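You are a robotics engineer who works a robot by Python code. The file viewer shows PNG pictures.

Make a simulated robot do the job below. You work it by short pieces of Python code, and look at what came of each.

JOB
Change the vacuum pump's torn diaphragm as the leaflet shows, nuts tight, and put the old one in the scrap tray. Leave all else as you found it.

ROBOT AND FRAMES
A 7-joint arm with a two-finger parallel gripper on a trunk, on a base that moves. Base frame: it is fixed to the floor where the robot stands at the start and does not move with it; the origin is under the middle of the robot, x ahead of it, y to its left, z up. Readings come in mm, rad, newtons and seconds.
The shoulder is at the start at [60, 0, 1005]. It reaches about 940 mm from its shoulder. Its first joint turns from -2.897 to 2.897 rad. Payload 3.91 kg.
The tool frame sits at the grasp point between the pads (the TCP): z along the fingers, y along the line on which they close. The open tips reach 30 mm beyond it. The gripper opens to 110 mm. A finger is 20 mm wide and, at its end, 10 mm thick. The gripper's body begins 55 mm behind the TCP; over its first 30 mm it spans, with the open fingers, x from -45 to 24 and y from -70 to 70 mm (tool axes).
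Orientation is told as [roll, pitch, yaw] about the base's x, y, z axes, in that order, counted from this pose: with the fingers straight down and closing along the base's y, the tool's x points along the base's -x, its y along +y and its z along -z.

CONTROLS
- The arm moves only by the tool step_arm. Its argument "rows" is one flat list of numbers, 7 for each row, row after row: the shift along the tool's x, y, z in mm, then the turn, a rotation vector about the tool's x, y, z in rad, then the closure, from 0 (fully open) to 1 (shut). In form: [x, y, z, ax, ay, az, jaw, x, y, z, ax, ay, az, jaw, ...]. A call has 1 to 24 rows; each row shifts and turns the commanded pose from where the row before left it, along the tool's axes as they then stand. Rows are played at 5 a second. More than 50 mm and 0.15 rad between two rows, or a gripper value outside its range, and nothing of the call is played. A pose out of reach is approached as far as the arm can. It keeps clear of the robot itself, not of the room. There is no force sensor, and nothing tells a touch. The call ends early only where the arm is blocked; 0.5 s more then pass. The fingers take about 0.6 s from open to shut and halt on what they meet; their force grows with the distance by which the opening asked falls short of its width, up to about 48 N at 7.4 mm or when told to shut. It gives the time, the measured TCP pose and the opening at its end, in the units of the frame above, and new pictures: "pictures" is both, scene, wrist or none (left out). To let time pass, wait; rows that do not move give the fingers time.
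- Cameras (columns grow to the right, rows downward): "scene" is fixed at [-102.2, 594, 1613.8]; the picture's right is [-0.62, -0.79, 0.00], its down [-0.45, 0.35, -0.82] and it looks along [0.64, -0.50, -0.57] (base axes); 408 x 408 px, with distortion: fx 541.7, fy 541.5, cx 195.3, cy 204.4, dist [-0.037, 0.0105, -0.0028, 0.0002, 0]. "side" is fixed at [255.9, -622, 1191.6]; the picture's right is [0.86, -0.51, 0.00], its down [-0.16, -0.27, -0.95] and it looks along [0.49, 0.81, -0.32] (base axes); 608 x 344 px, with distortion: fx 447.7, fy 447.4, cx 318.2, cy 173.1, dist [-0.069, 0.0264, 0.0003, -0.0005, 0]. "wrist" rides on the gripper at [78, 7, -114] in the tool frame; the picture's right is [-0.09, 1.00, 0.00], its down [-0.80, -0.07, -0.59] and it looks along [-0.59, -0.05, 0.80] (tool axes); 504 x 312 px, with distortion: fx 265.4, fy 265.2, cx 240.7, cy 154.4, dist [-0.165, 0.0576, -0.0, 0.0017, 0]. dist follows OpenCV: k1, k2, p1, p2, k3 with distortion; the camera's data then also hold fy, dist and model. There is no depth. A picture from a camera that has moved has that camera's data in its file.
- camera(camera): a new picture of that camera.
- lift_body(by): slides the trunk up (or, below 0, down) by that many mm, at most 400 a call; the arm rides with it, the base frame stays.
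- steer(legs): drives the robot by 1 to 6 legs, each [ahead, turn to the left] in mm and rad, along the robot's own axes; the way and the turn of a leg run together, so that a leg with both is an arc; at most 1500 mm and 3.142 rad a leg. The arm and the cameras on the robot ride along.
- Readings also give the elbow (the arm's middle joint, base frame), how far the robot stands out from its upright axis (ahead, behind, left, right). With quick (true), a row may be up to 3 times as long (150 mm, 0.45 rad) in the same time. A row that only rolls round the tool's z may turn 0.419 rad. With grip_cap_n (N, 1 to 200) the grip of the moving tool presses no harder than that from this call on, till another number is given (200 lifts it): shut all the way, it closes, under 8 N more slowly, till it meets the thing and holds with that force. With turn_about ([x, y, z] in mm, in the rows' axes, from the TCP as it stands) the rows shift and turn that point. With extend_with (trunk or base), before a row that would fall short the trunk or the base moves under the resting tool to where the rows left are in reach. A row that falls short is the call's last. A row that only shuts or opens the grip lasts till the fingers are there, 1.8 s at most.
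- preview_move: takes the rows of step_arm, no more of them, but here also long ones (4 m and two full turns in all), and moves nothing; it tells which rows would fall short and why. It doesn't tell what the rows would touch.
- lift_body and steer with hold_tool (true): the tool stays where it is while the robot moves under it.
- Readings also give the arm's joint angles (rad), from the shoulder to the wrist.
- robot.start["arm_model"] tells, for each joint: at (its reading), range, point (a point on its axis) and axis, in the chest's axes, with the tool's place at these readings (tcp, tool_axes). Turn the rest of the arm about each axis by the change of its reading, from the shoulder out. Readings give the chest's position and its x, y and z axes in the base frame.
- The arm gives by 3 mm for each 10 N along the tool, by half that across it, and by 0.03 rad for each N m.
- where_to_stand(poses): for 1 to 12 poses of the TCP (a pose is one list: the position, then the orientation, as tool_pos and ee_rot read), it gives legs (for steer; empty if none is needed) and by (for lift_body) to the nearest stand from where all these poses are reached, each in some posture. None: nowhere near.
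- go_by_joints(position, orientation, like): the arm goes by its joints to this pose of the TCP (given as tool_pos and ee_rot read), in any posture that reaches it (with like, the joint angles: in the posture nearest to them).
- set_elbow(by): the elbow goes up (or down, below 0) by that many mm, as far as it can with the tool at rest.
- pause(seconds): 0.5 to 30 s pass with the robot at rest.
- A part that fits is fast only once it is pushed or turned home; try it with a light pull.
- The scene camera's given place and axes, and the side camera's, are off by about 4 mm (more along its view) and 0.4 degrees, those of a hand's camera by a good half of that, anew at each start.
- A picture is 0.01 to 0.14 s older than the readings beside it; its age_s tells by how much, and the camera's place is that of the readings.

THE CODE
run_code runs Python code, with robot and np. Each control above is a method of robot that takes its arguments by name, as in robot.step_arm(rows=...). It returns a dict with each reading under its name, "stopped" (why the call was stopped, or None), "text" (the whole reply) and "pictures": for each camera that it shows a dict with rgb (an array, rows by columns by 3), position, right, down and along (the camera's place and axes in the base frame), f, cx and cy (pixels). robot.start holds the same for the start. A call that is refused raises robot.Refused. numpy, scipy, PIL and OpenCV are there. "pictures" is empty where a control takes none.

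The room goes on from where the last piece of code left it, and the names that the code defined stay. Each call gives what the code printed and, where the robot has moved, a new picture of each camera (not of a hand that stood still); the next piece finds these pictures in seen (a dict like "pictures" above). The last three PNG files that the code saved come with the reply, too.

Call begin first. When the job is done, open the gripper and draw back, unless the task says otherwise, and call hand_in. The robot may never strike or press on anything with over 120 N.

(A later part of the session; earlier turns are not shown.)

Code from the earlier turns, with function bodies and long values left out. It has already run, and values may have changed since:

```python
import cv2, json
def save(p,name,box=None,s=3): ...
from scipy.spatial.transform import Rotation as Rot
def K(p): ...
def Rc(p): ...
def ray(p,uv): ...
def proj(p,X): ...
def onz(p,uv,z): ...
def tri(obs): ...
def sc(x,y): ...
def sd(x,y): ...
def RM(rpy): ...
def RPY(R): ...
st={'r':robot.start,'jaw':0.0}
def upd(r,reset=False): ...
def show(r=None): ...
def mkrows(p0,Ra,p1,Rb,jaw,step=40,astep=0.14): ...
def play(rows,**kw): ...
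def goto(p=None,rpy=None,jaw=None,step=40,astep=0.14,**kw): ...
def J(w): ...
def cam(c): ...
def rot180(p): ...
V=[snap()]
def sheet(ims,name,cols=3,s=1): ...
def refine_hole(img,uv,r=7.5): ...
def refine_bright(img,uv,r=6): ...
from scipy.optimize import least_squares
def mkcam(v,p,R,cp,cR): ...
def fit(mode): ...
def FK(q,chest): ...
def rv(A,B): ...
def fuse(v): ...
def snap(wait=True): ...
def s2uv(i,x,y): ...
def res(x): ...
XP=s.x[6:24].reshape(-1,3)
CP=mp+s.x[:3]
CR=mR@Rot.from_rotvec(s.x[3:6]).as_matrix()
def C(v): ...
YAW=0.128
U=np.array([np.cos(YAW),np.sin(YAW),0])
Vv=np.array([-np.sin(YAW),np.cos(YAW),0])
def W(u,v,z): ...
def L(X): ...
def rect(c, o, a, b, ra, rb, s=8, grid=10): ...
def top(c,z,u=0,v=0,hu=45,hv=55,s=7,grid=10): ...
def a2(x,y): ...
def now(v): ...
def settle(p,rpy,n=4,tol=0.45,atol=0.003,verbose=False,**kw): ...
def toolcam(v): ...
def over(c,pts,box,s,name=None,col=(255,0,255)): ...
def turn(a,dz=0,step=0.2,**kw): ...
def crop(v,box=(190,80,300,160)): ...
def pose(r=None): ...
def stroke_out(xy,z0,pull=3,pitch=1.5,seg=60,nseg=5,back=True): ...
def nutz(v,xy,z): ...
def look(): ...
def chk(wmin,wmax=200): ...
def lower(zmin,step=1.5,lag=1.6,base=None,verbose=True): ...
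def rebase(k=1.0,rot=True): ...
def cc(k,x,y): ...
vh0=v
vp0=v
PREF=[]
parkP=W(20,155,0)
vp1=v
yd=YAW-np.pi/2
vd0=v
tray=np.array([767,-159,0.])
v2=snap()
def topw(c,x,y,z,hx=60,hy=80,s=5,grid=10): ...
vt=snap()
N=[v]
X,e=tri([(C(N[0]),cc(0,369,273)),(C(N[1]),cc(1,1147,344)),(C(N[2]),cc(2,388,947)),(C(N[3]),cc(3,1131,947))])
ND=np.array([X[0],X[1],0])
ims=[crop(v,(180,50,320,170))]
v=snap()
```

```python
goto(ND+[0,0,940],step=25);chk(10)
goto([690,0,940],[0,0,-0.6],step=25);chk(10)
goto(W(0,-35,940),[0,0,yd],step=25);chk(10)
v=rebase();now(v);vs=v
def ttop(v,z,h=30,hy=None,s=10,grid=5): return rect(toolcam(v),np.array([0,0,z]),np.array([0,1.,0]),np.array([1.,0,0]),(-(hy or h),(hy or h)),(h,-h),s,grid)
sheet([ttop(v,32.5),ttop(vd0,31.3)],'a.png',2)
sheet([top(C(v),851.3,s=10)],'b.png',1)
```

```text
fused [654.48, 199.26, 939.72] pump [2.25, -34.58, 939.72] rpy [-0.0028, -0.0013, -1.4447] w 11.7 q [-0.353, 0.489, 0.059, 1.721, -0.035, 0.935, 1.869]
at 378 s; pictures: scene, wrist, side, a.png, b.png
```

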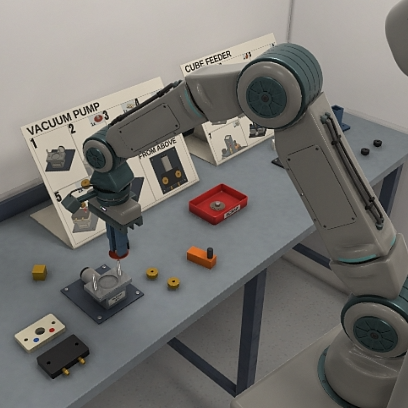

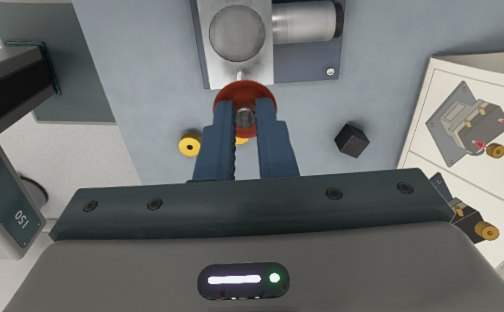

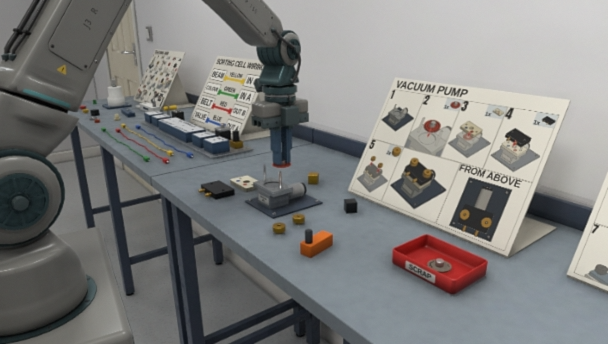

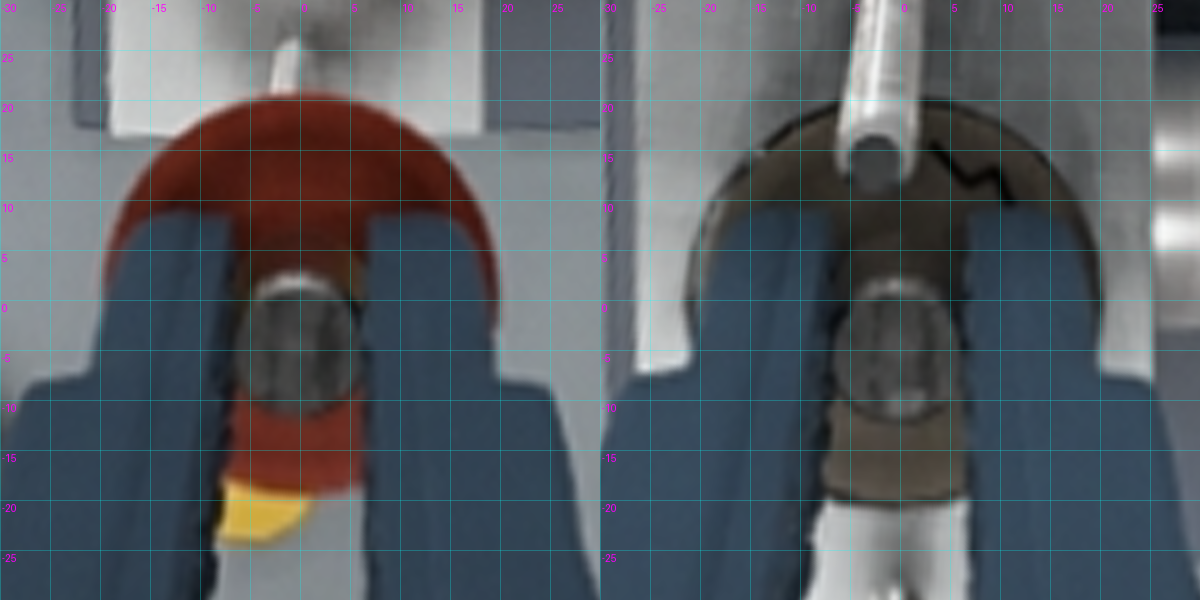

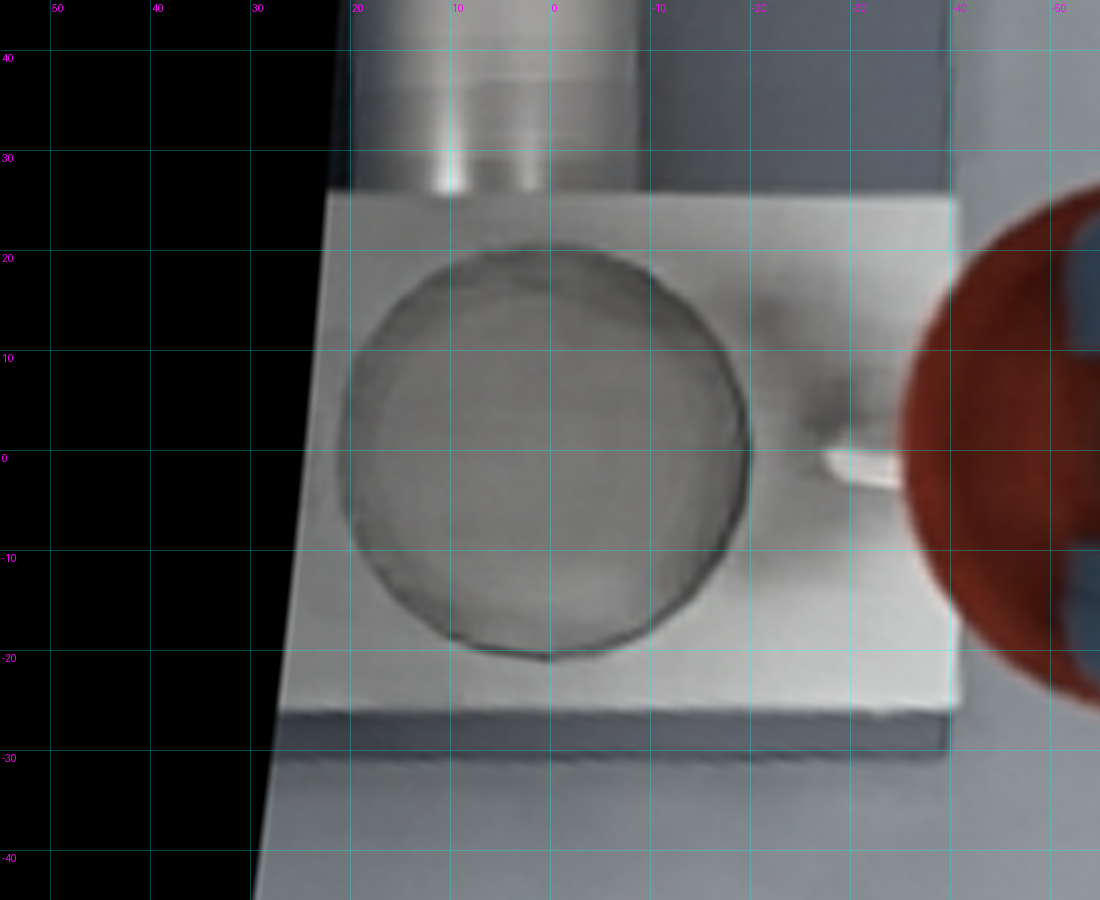

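```python
SCR=XP[2:]
def screws(v):
    c=C(v);out=[]
    for X in SCR:
        uv=proj(c,X)[0]
        if not(8<uv[0]<495 and 6<uv[1]<172): continue
        x,y=int(round(uv[0])),int(round(uv[1]))
        pa=v['rgb'][max(0,y-8):y+9,x-8:x+9].astype(float)
        Y,Xx=np.mgrid[max(0,y-8):y+9,x-8:x+9];d=np.hypot(Xx-uv[0],Y-uv[1])
        ring=pa[(d>5.8)&(d<7.5)];inn=pa[d<3.5]
        if ring[:,0].std()>14 or ring[:,0].mean()>120 or inn[:,0].mean()<ring[:,0].mean()+30: continue
        try: u2=refine_bright(v['rgb'],uv)
        except Exception: continue
        if np.linalg.norm(u2-uv)<2.5: out.append((X,u2))
    return out
def vis(v,extra=(),verbose=True):
    ob=screws(v)+list(extra)
    def f(e):
        c=mkcam(v,v['fp']+e[:3],Rot.from_rotvec(e[3:]).as_matrix()@v['fR'],CP,CR)
        return np.concatenate([(proj(c,X)[0]-uv)/0.2 for X,uv in ob]+[e[:3]/0.45,e[3:]/0.0008])
    s=least_squares(f,np.zeros(6),x_scale=[1,1,1,.002,.002,.002])
    v['fp0']=v['fp'];v['fp']=v['fp']+s.x[:3];v['fR']=Rot.from_rotvec(s.x[3:]).as_matrix()@v['fR']
    if verbose: print('  vis n',len(ob),'corr',s.x[:3].round(2).tolist(),'rms',np.sqrt(np.mean(s.fun[:max(1,2*len(ob))]**2)).round(2))
    return v
def align(pt_tool,target,R,n=5,tol=0.3,atol=0.006,gain=0.8,ztol=1.0,first=True,step=8):
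    # bring a point fixed in the tool to target (base frame)
    pt_tool=np.array(pt_tool,float);R=RM(R) if np.size(R)==3 else R
    p=np.array(target)-R@pt_tool
    if first: goto(p,R,step=step)
    for i in range(n):
        v=vis(snap(),verbose=False)
        e=target-(v['fp']+v['fR']@pt_tool);ea=Rot.from_matrix(R@v['fR'].T).as_rotvec()
        print(' err uvz',np.array([e@U,e@Vv,e[2]]).round(2).tolist(),'ang',(ea*1000).round(1).tolist(),'n',len(screws(v)))
        if (np.linalg.norm(e[:2])<tol and abs(e[2])<ztol and np.abs(ea).max()<atol) or i==n-1: break
        da=np.where(np.abs(ea)>atol*0.7,0.6*ea,0)
        Rn=Rot.from_rotvec(da).as_matrix()
        st['p']=p-gain*e+(Rn@R-R)@pt_tool;st['R']=Rn.T@R
        goto(p,R)
    return v
vd0v=vis(dict(vd0));print('old, seated: disc point in pump frame',L(vd0v['fp']+vd0v['fR']@[-0.2,-0.2,31.3]))
goto(W(0,0,940));goto(W(0,0,905),step=10);chk(10)
v=align([0.5,0,35.5],W(0,0,855),[0,0,yd])
sheet([crop(v,(180,50,320,170)),crop(vd0,(180,50,320,170))],'a.png',2,5)
```

```text
vis n 0 corr [0.0, 0.0, 0.0] rms 0.0
old, seated: disc point in pump frame [ -0.3   0.2 851.3]
 err uvz [0.51, 0.35, -0.88] ang [1.3, -4.0, 1.8] n 1
 err uvz [-0.25, 0.27, -1.32] ang [1.7, -4.0, 2.3] n 2
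 err uvz [-0.19, -0.46, 0.09] ang [0.4, -3.5, 2.5] n 0
 err uvz [0.67, -0.06, 0.67] ang [0.7, -3.1, 1.1] n 0
 err uvz [0.67, -0.06, 0.7] ang [0.7, -3.1, 1.1] n 0
at 385 s; pictures: scene, wrist, side, a.png
```

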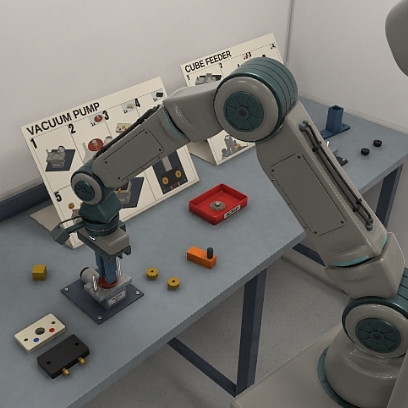

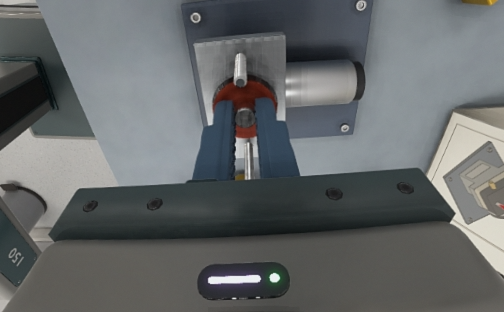

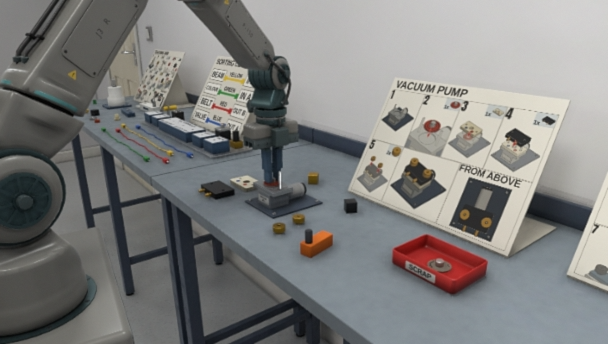

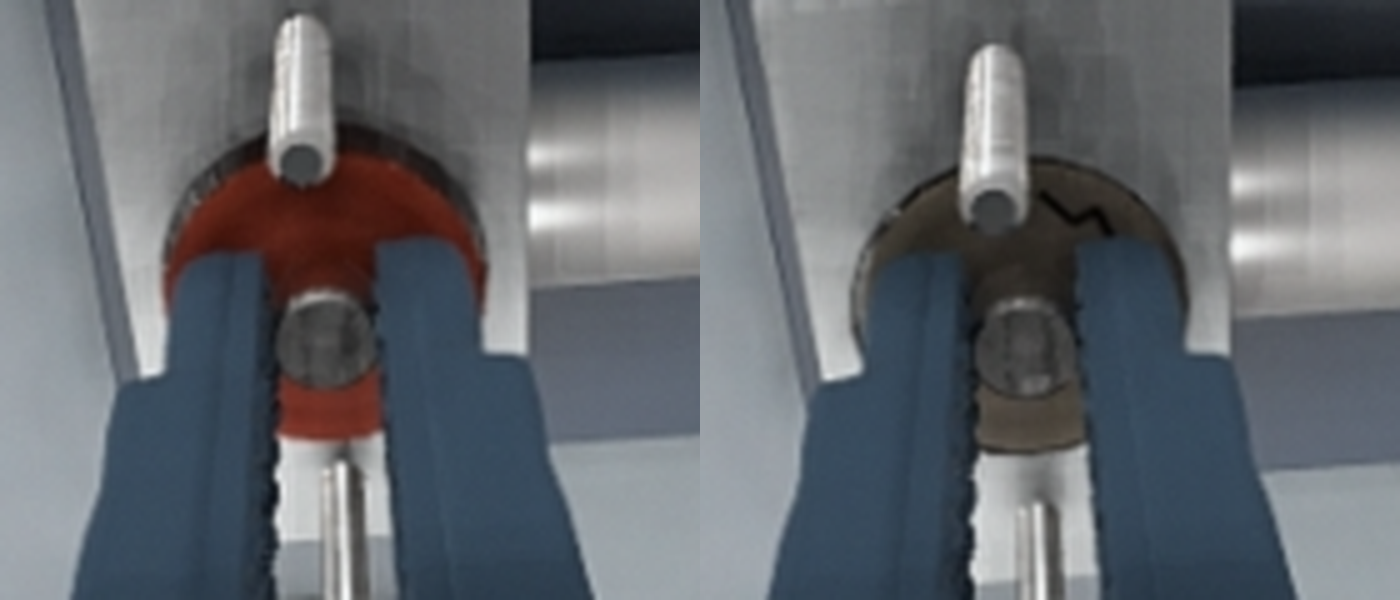

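```python
def screws(v,dbg=False):
    c=C(v);out=[]
    g=cv2.resize(v['rgb'],None,fx=4,fy=4,interpolation=cv2.INTER_CUBIC).astype(float)[...,0]
    for X in SCR:
        uv=proj(c,X)[0]
        if not(10<uv[0]<493 and 5<uv[1]<170): continue
        e=proj(c,[X+3.6*U,X+3.6*Vv])-uv;A=np.linalg.inv(e.T)
        cen=uv.copy();ok=True
        x0,y0_=int(max(0,(uv[0]-12)*4)),int(max(0,(uv[1]-12)*4))
        pa=g[y0_:y0_+96,x0:x0+96];Y,Xx=np.mgrid[:pa.shape[0],:pa.shape[1]];px=np.stack([(Xx+x0+.5)/4-.5,(Y+y0_+.5)/4-.5],-1)
        for it in range(3):
            d=np.linalg.norm((px-cen)@A.T,axis=-1)
            ring=pa[(d>1.45)&(d<1.8)];ref=np.median(ring)
            m=(d<1.45)&(pa>ref+25)
            if m.sum()<20: ok=False;break
            from scipy.ndimage import binary_fill_holes
            pts=cv2.convexHull(np.argwhere(m)[:,::-1].astype(np.int32));mm=np.zeros(m.shape,np.uint8);cv2.fillConvexPoly(mm,pts,1);mm=mm>0
            cen=px[mm].mean(0)
        if not ok: continue
        fill=mm.sum()/(d<1).sum()
        if dbg: print(uv,cen-uv,'ref',ref,'std',ring.std().round(1),'fill',fill.round(2))
        if ref<125 and ring.std()<14 and 0.75<fill<1.45 and np.linalg.norm(cen-uv)<2.5: out.append((X,cen))
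    return out
for t in (v,vd0,V[1],vh0): screws(t,True);print()
for t in (v,vd0):
    t=vis(dict(t));print(L(t['fp']+t['fR']@[0,0,33]))
```

```text
[195.6  18.3] [-0.5 -1. ] ref 57.0 std 4.4 fill 1.08
[345.1 129.2] [-0.6 -1.1] ref 85.0 std 11.1 fill 1.21
[361.7   6.4] [-0.8 -1.5] ref 77.0 std 3.7 fill 1.08

[193.1  21.4] [-0.9 -0.5] ref 55.0 std 5.0 fill 1.12
[347. 134.] [-0.8 -0.4] ref 84.0 std 10.4 fill 1.18
[364.5   8.6] [-0.9 -0.9] ref 76.0 std 3.5 fill 1.1

[185.5  33. ] [-0.2  0.3] ref 95.0 std 4.2 fill 1.11
[295.6  23.3] [-0.1 -0.1] ref 56.0 std 5.6 fill 1.29
[204.4 138.2] [ 0.1 -0.3] ref 76.0 std 2.9 fill 1.31
[292.9 131.9] [ 0. -0.] ref 69.0 std 4.1 fill 1.22

[174.5  47. ] [-0.   0.2] ref 92.0 std 4.8 fill 1.09
[308.3  34.3] [-0.2 -0.1] ref 53.0 std 5.8 fill 1.14
[200.8 165.4] [-0.2 -0.7] ref 74.0 std 9.5 fill 1.3
[302.8 158.2] [-0.2 -0.7] ref 67.0 std 8.9 fill 1.33

  vis n 3 corr [0.43, -0.69, 0.57] rms 0.6
[ -0.3  -1.2 857.4]
  vis n 3 corr [0.63, -0.37, 0.15] rms 0.59
[  0.5  -0.1 849.8]
at 385 s; pictures: none, as the robot has not moved
```

```python
print(st['p'],pose())
goto(st['p']+0.3*Vv)
lower(880.5,step=1.5,base=0,lag=2.0)
v=vis(snap());now(v)
sheet([crop(v,(180,50,320,170)),crop(vd0,(180,50,320,170))],'a.png',2,5)
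```

```text
[647.9 232.8 890.5] [647.  232.7 889.4]
  cmdz 889.0 [647.1 232.6 888.6] lag -0.4 11.7 [-0.003, 0.0, -1.445]
  cmdz 887.5 [647.3 232.9 887.4] lag -0.12 11.7 [-0.003, 0.0, -1.445]
  cmdz 886.0 [647.9 232.5 885.5] lag -0.51 11.7 [-0.005, 0.0, -1.445]
  cmdz 884.5 [648.2 233.2 884.7] lag 0.16 11.7 [-0.003, 0.0, -1.445]
  cmdz 883.0 [647.5 232.9 883.8] lag 0.83 11.7 [-0.003, 0.0, -1.445]
  cmdz 881.5 [647.5 232.9 883.2] lag 1.7 11.7 [-0.002, -0.001, -1.445]
  cmdz 880.5 [648.2 232.6 883.5] lag 3.02 11.7 [-0.002, -0.001, -1.445]
  vis n 3 corr [-0.24, -0.13, 0.5] rms 0.3
fused [648.2, 232.38, 884.11] pump [0.26, -0.93, 884.11] rpy [-0.0007, -0.0009, -1.4459] w 11.7 q [-0.422, 0.59, 0.052, 1.735, -0.04, 0.819, 1.939]
at 389 s; pictures: scene, wrist, side, a.png
```

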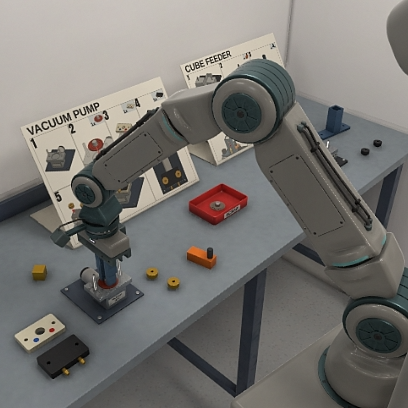

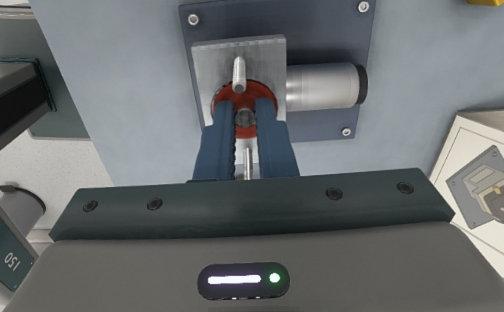

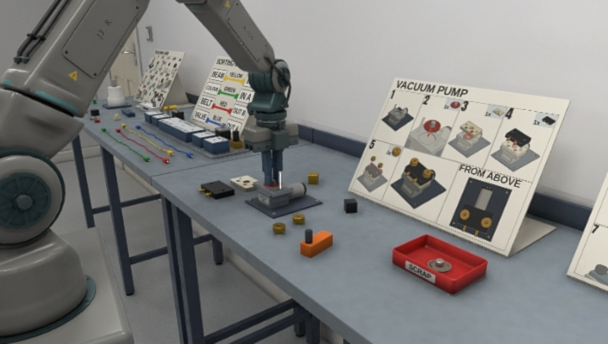

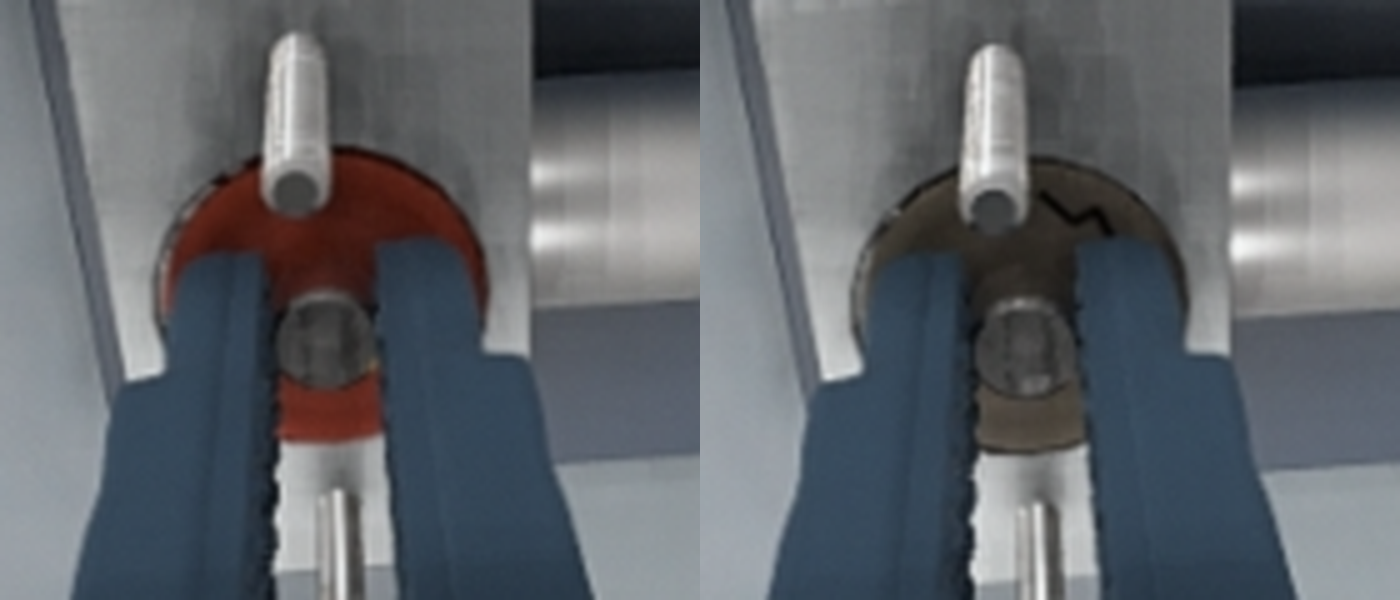

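```python
goto(st['p']+[0,0,2]);goto(jaw=J(30));goto(W(0,0,900),step=6);va=rebase()
goto(W(0,0,940),step=15)
goto(W(0,0,935),[0,0,YAW],jaw=J(102));H2=[snap()]
goto(W(20,0,930));H2.append(snap())
goto(W(-40,0,935),[0,-0.5,YAW]);goto(W(-55,0,900));H2.append(snap())
sheet([crop(h,(150,10,340,160)) for h in H2+[va]],'a.png',2,4)
sheet([top(C(h),851.3) for h in H2+[va]],'b.png',2)
```

```text
at 400 s; pictures: scene, wrist, side, a.png, b.png
```

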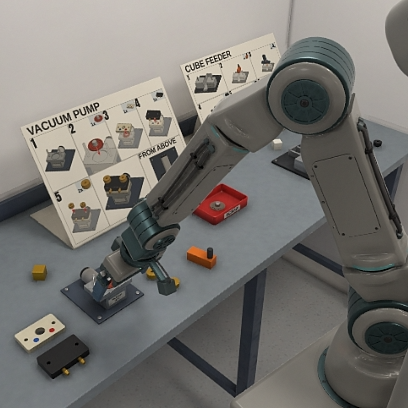

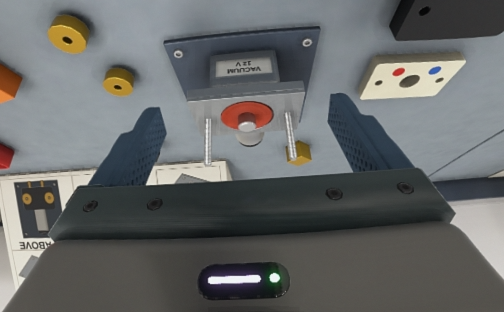

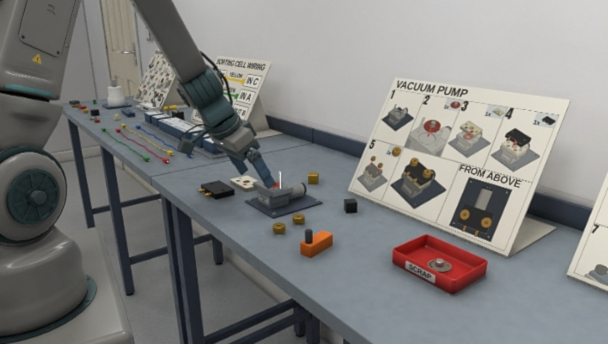

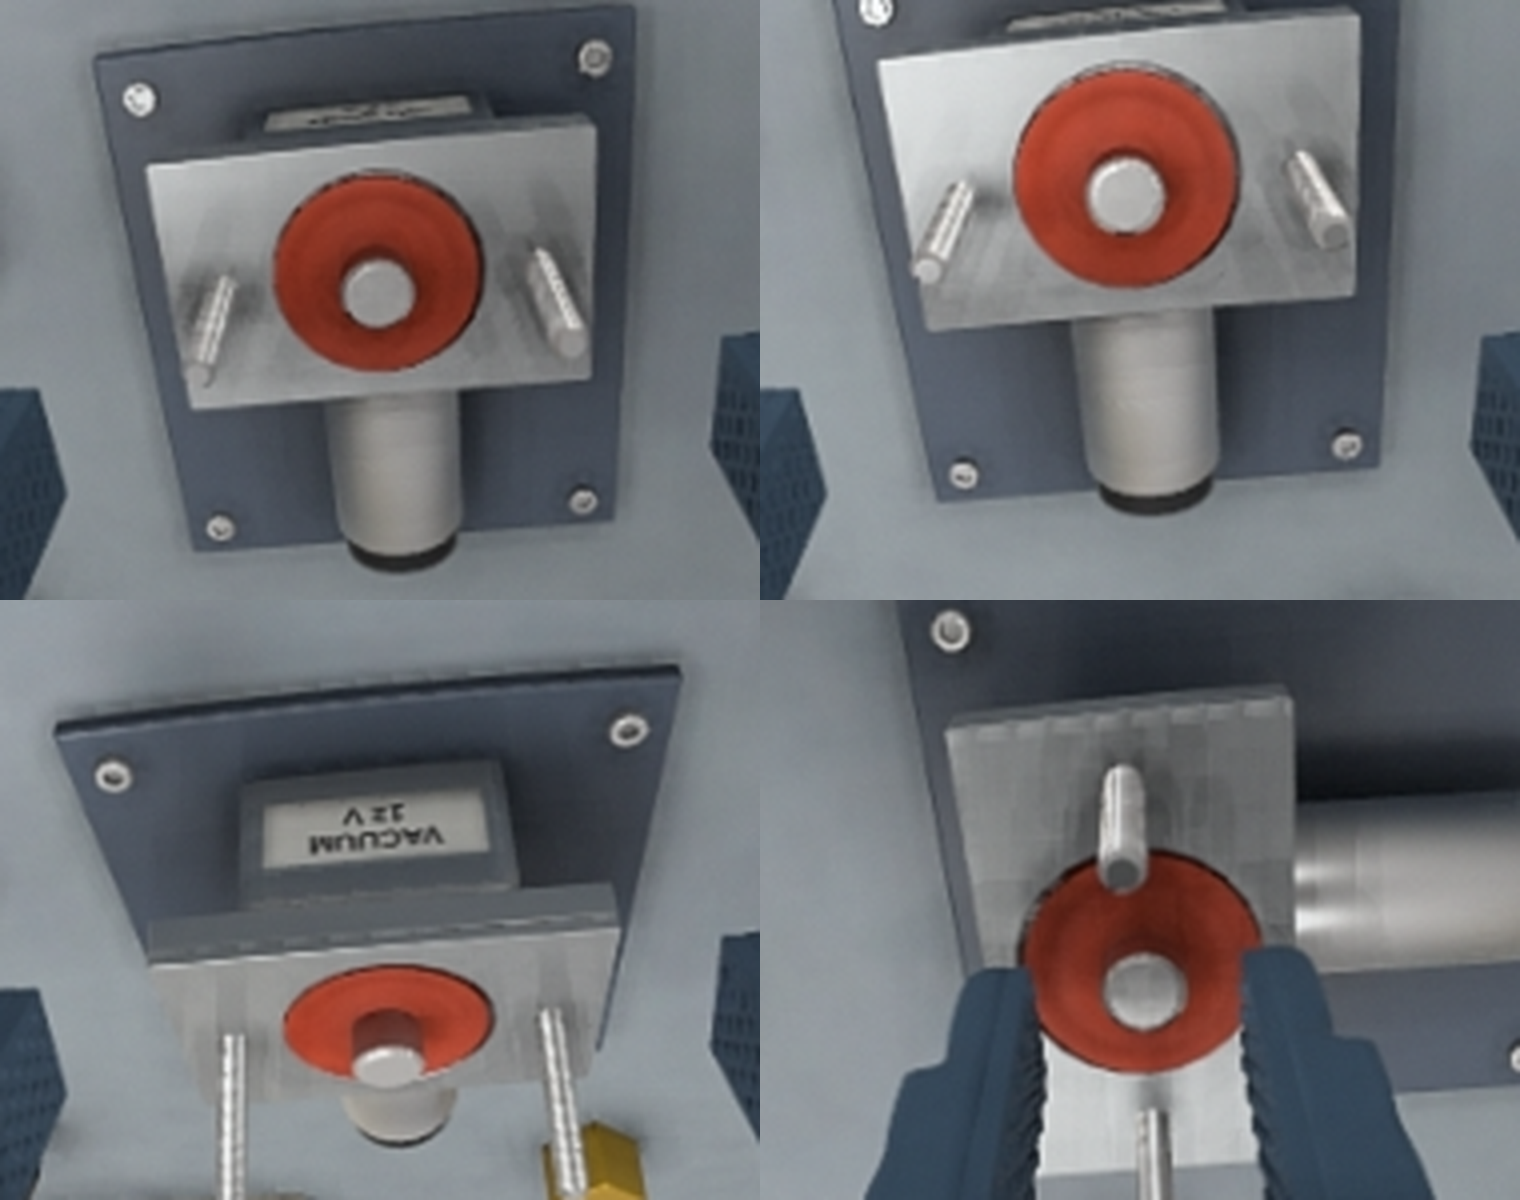

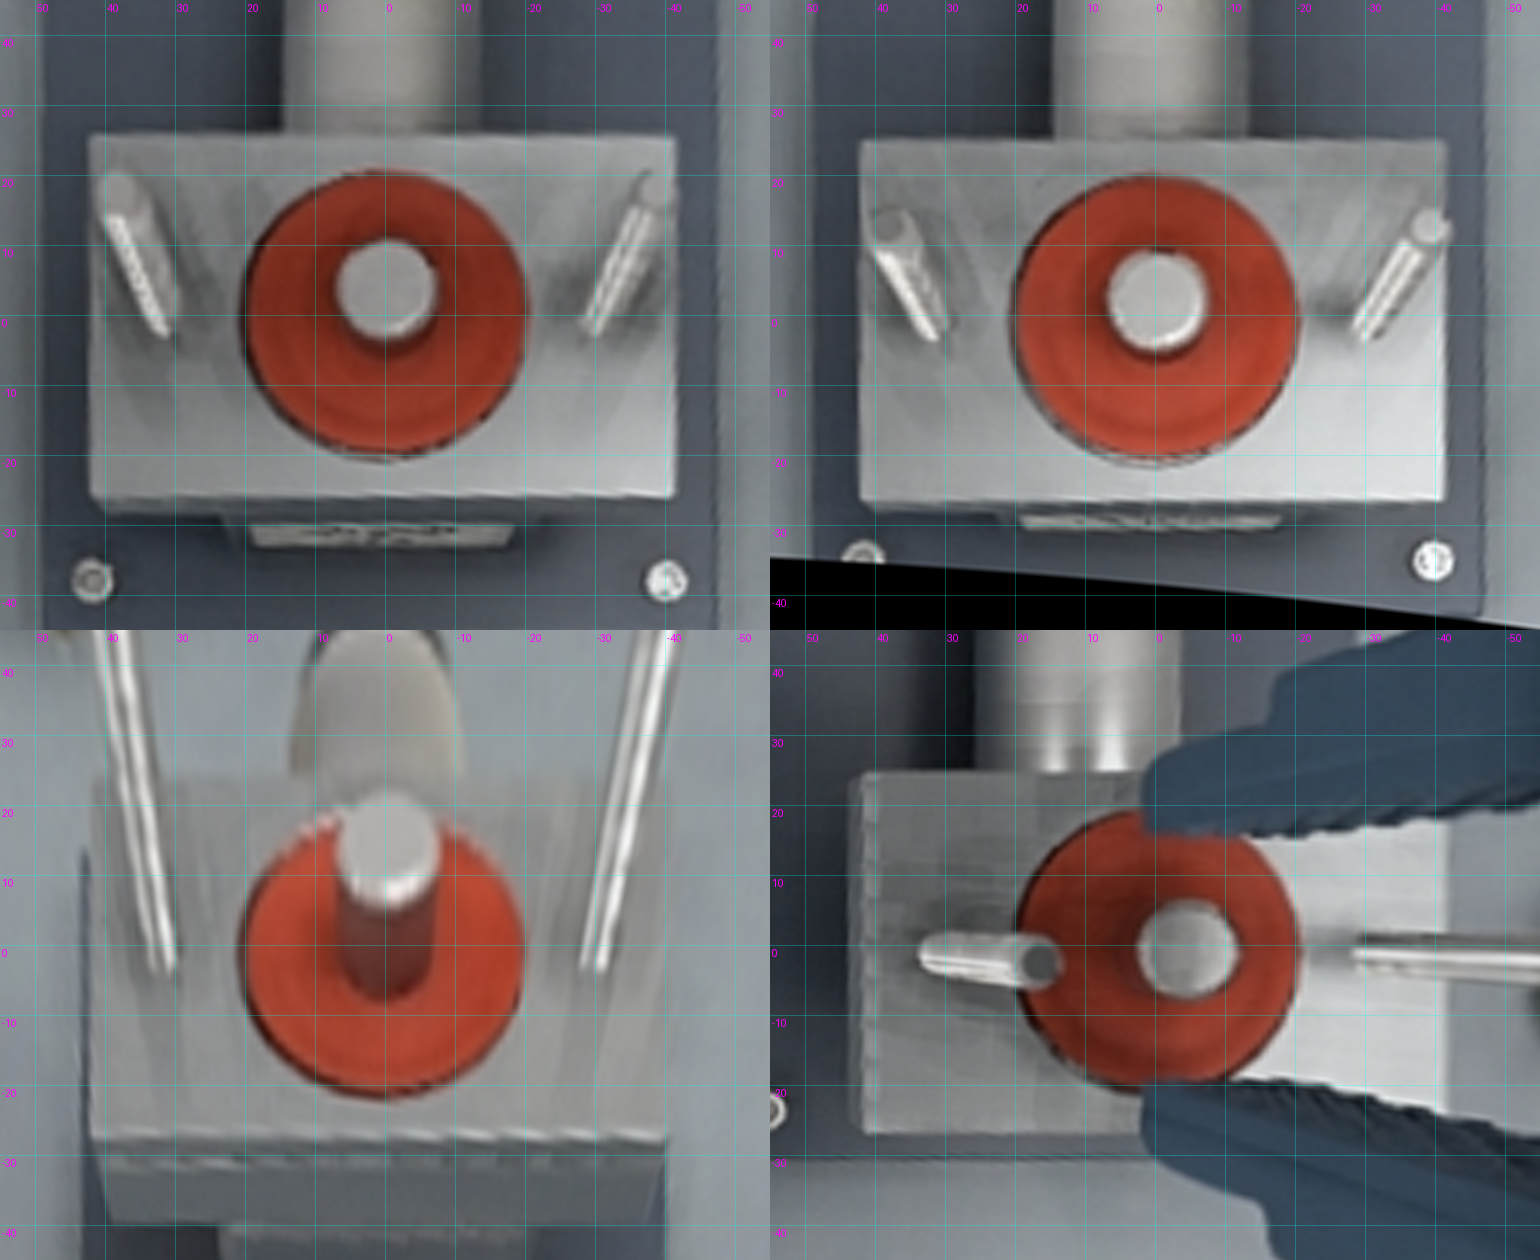

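```python
goto(W(-65,0,945),step=20);goto(W(-20,40,950),[0,0,YAW]);goto(parkP+[0,0,930]);
goto(parkP+[0,0,865],step=25);v=rebase()
def dots(v):
    im=cv2.resize(v['rgb'],None,fx=4,fy=4,interpolation=cv2.INTER_CUBIC).astype(float)
    R_,G_,B_=im[...,0],im[...,1],im[...,2];out=[]
    roi=np.zeros(R_.shape,bool);roi[40*4:150*4,185*4:300*4]=True
    for m in ((R_>G_*1.5)&(R_-G_>45)&(np.abs(G_-B_)<30),(B_>R_*1.25)&(B_-R_>40)&(B_-G_>25)):
        n,lab,stt,cen=cv2.connectedComponentsWithStats((m&roi).astype(np.uint8))
        k=1+np.argmax(stt[1:,4]);out.append((cen[k]+.5)/4-.5)
    return out
def plate_in(c,z):
    r,b=[onz(c,uv,z) for uv in dots(c)];return r,b
r_,b_=plate_in(C(v),810.5);print(L(r_),L(b_))
r0,b0=plate_in(C(vis(dict(vp0))),862.5);print('on pump',L(r0),L(b0))
for t in [vp0]+PREF[:1]+PREF[3:]+[vp1]:
    r_,b_=plate_in(toolcam(t),22);print('in hand',r_.round(2).tolist(),b_.round(2).tolist())
for t in PREF:
    t=vis(dict(t));print(L(t['fp']+t['fR']@[0,0,32]),RPY(t['fR']).round(4).tolist())
```

```text
[  5.3 138.6 810.5] [  5.3 173.7 810.5]
  vis n 3 corr [-0.27, -0.09, -0.23] rms 0.67
on pump [-14.3 -18.  862.5] [-14.3  17.  862.5]
in hand [13.96, -17.55, 22.0] [13.95, 17.55, 22.0]
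in hand [13.95, -17.53, 22.0] [13.97, 17.55, 22.0]
in hand [13.96, -17.54, 22.0] [13.96, 17.56, 22.0]
in hand [13.96, -17.53, 22.0] [13.96, 17.56, 22.0]
in hand [13.96, -17.54, 22.0] [13.95, 17.56, 22.0]
in hand [13.96, -17.54, 22.0] [13.94, 17.56, 22.0]
  vis n 2 corr [0.06, -0.4, -0.32] rms 0.77
[ -1.1  -0.8 868.9] [-0.003, -0.0063, 0.1274]
  vis n 2 corr [0.19, -0.04, -0.29] rms 0.5
[ -1.   -0.7 878.6] [-0.0036, -0.0037, 0.1268]
  vis n 2 corr [0.07, 0.14, -0.36] rms 0.54
[ -0.9  -0.5 881.2] [-0.0036, -0.0039, 0.1271]
  vis n 2 corr [-0.61, 0.18, -0.35] rms 0.55
[ -1.   -0.6 888.3] [-0.004, -0.0032, 0.1273]
  vis n 2 corr [-0.19, 0.39, -0.38] rms 0.53
[ -0.9  -0.6 894.3] [-0.0037, -0.0033, 0.1268]
  vis n 2 corr [-0.2, -0.13, -0.45] rms 0.84
[ -1.5   0.2 896.8] [-0.0031, -0.0034, 0.1265]
at 405 s; pictures: scene, wrist, side
```

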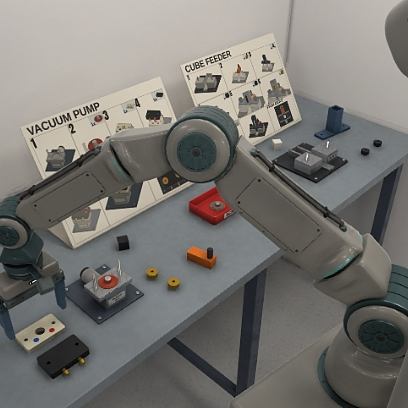

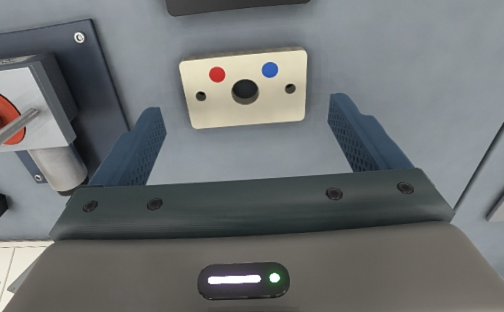

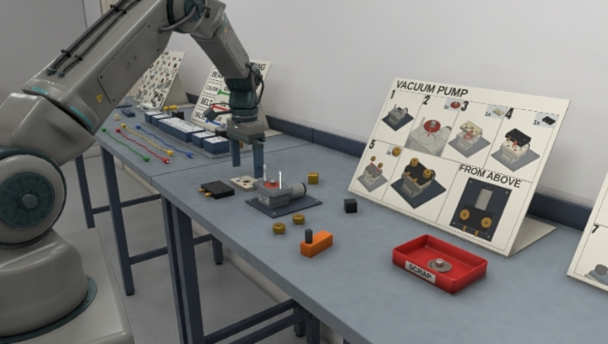

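```python
v=settle(W(19.3,156.1,842),[0,0,YAW],n=2,step=12)
v=settle(W(19.3,156.1,832.5),[0,0,YAW],n=2,step=5,tol=0.8)
goto(jaw=1.0);v=snap();now(v);chk(80);zg=v['fp'][2]
goto(st['p']+[0,0,15],step=6);v=snap();chk(80)
r_,b_=plate_in(toolcam(v),22);print('in hand',r_.round(2).tolist(),b_.round(2).tolist())
goto(parkP+[0,0,938],step=25);goto(W(0,0,938),step=25);chk(80)
v=snap();r_,b_=plate_in(toolcam(v),22);print('in hand',r_.round(2).tolist(),b_.round(2).tolist())
pt=np.array([(r_[0]+b_[0])/2-13.96,(r_[1]+b_[1])/2,32]);print(pt)
v=align(pt,W(-0.3,-0.2,893),[0,0,YAW],n=4,tol=0.35)
sheet([crop(v,(150,10,340,180)),crop(PREF[4],(150,10,340,180))],'a.png',2,4)
```

```text
fused [646.79, 390.87, 841.43] pump [19.08, 156.44, 841.43] rpy [-0.0007, -0.0004, 0.1298] w 102.0 q [-0.513, 0.862, 0.302, 1.386, -0.284, 0.935, 0.754]
fused [646.99, 391.24, 832.69] pump [19.33, 156.78, 832.69] rpy [-0.0001, -0.0004, 0.1308] w 102.0 q [-0.517, 0.876, 0.297, 1.388, -0.286, 0.92, 0.754]
fused [647.24, 391.44, 832.8] pump [19.61, 156.95, 832.8] rpy [-0.0003, -0.0005, 0.1298] w 82.7 q [-0.517, 0.876, 0.297, 1.386, -0.286, 0.922, 0.756]
in hand [14.47, -17.5, 22.0] [14.41, 17.61, 22.0]
in hand [32.82, 1.14, 22.0] [14.41, 17.62, 22.0]
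[ 9.7  9.4 32. ]
 err uvz [0.02, 0.54, 1.19] ang [2.2, -0.4, -1.5] n 2
 err uvz [-0.07, 0.12, 0.13] ang [2.4, -0.3, -2.0] n 2
at 418 s; pictures: scene, wrist, side, a.png
```

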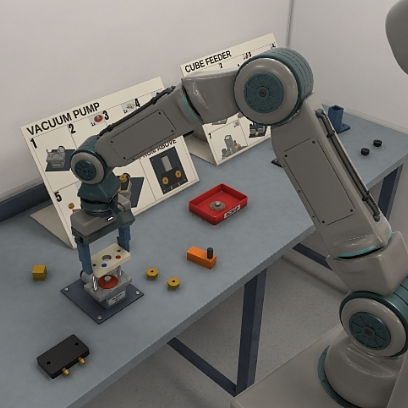

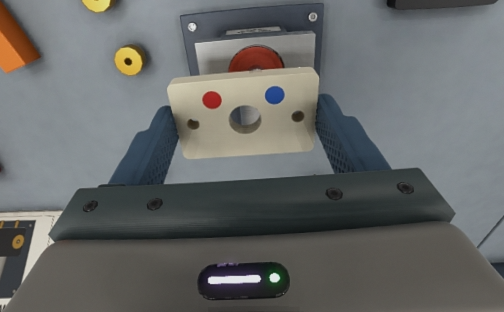

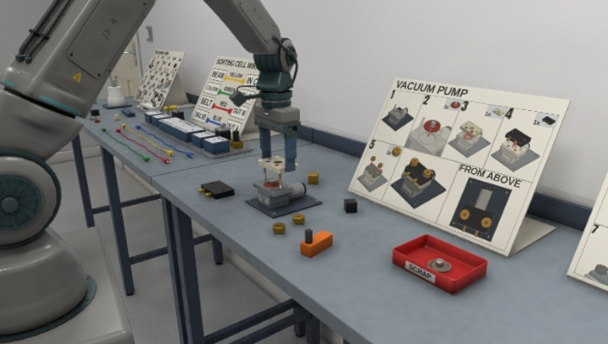

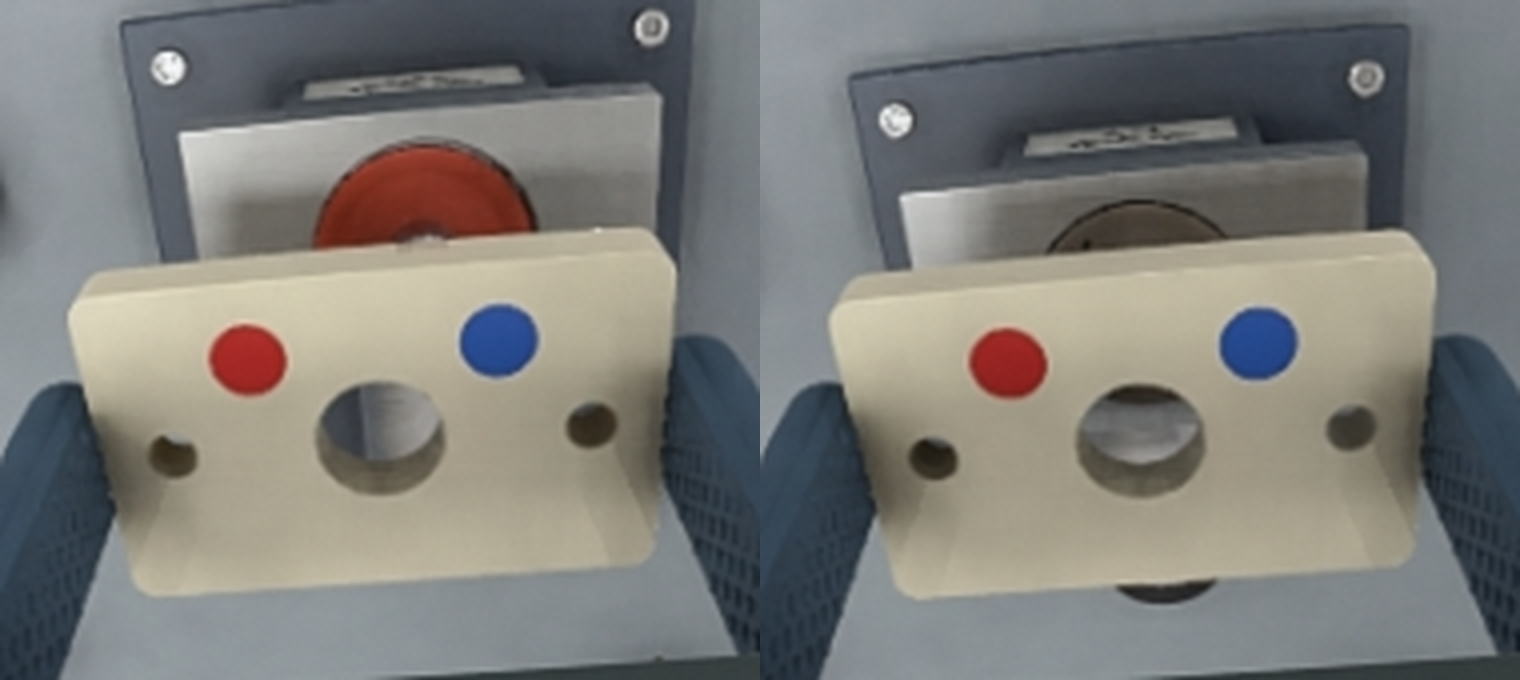

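```python
pt=np.array([0.3,0.05,32.3])
goto(st['p']+[0,0,3])
v=align(pt,W(-0.3,-0.2,893),[0,0,YAW],n=5,tol=0.35)
sheet([crop(v,(150,10,340,180)),crop(PREF[4],(150,10,340,180))],'a.png',2,4)
```

```text
err uvz [-1.34, 0.4, -0.78] ang [2.0, 0.1, -2.5] n 2
 err uvz [0.7, -0.74, 0.3] ang [2.0, 0.4, -2.5] n 2
 err uvz [-0.11, -0.04, 0.49] ang [1.8, -0.1, -1.2] n 2
at 421 s; pictures: scene, wrist, side, a.png
```

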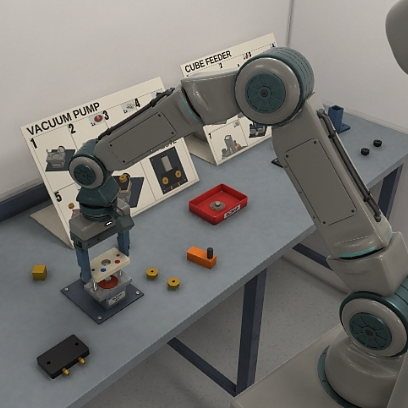

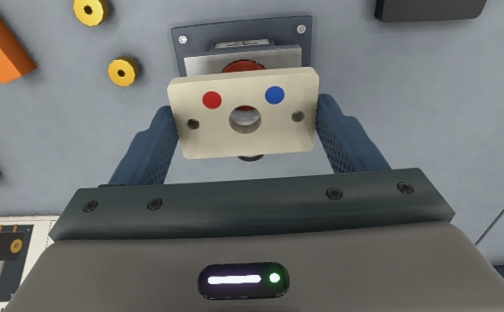

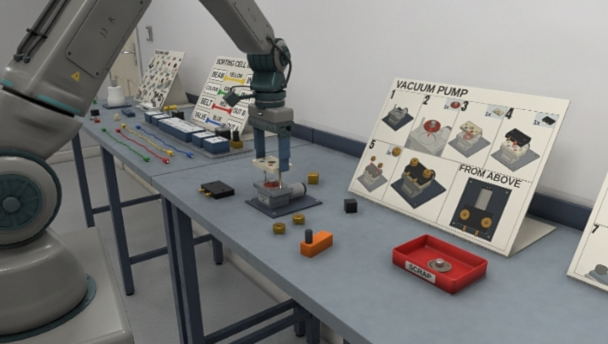

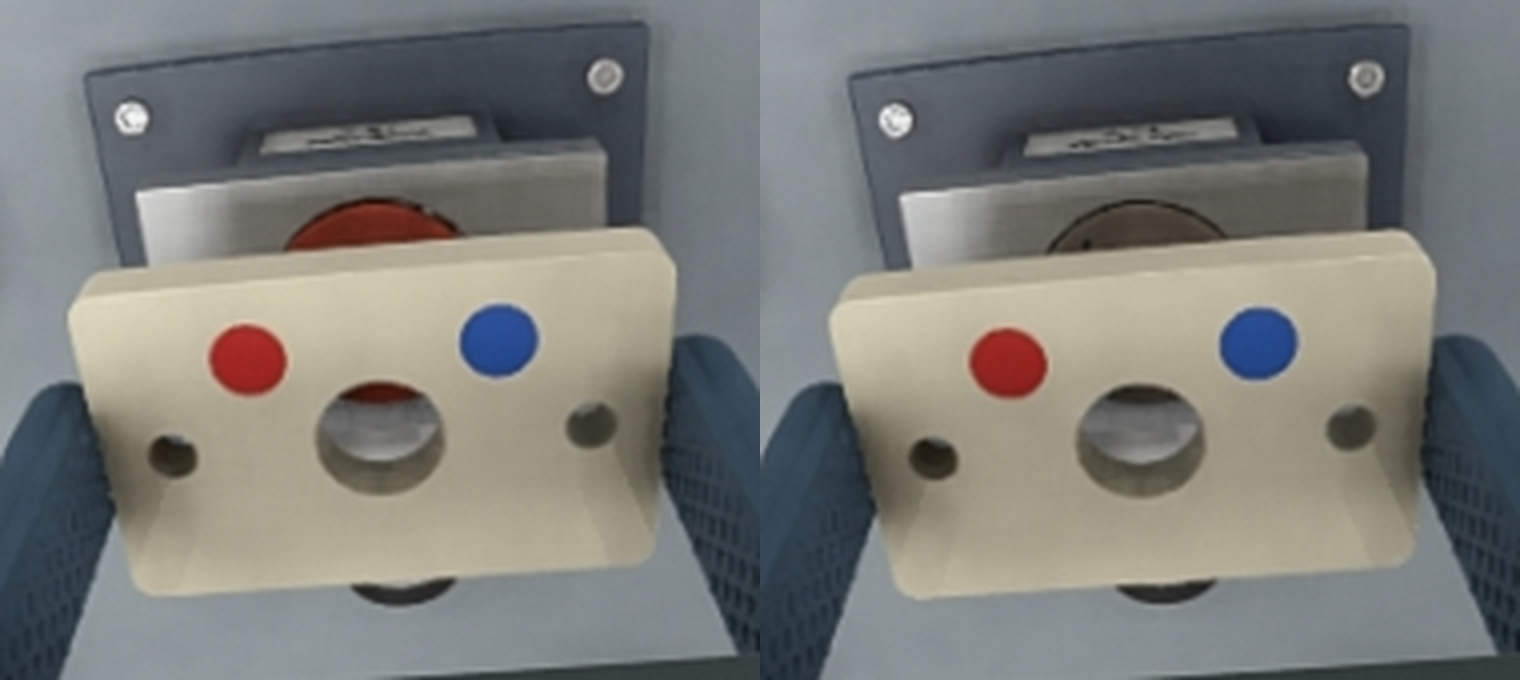

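```python
hit=lower(908,step=1.5,base=-0.2,lag=2.0);print(hit)
v=vis(snap());now(v)
sheet([crop(v,(150,10,340,180)),crop(PREF[1],(150,10,340,180))],'a.png',2,4)
```

```text
cmdz 923.8 [647.4 233.9 924.8] lag 1.21 82.7 [-0.003, 0.0, 0.128]
  cmdz 922.3 [647.5 233.4 923.1] lag 1.04 82.7 [-0.003, 0.0, 0.128]
  cmdz 920.8 [646.5 233.7 920.7] lag 0.06 82.7 [-0.003, 0.0, 0.128]
  cmdz 919.3 [646.4 233.4 920. ] lag 0.91 82.7 [-0.003, 0.0, 0.128]
  cmdz 917.8 [646.8 233.8 918.1] lag 0.52 82.7 [-0.003, 0.0, 0.128]
  cmdz 916.3 [647.5 233.8 917.1] lag 1.03 82.7 [-0.003, 0.0, 0.128]
  cmdz 914.8 [646.4 233.1 916. ] lag 1.42 82.7 [-0.003, 0.0, 0.128]
  cmdz 913.3 [646.9 233.8 913.6] lag 0.54 82.7 [-0.003, 0.001, 0.128]
  cmdz 911.8 [646.4 233.7 911.7] lag 0.1 82.7 [-0.003, 0.0, 0.128]
  cmdz 910.3 [646.6 233.7 911.2] lag 1.07 82.7 [-0.003, 0.0, 0.128]
  cmdz 908.8 [646.5 232.2 908.3] lag -0.26 82.7 [-0.001, 0.0, 0.128]
  cmdz 908.0 [647.  232.4 908.6] lag 0.76 82.7 [-0.003, 0.0, 0.128]
False
  vis n 2 corr [0.03, -0.35, -0.59] rms 0.83
fused [647.24, 232.56, 907.97] pump [-0.68, -0.63, 907.97] rpy [-0.0016, -0.0004, 0.1296] w 82.7 q [-0.223, 0.571, 0.326, 1.724, -0.227, 0.883, 0.515]
at 428 s; pictures: scene, wrist, side, a.png
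```

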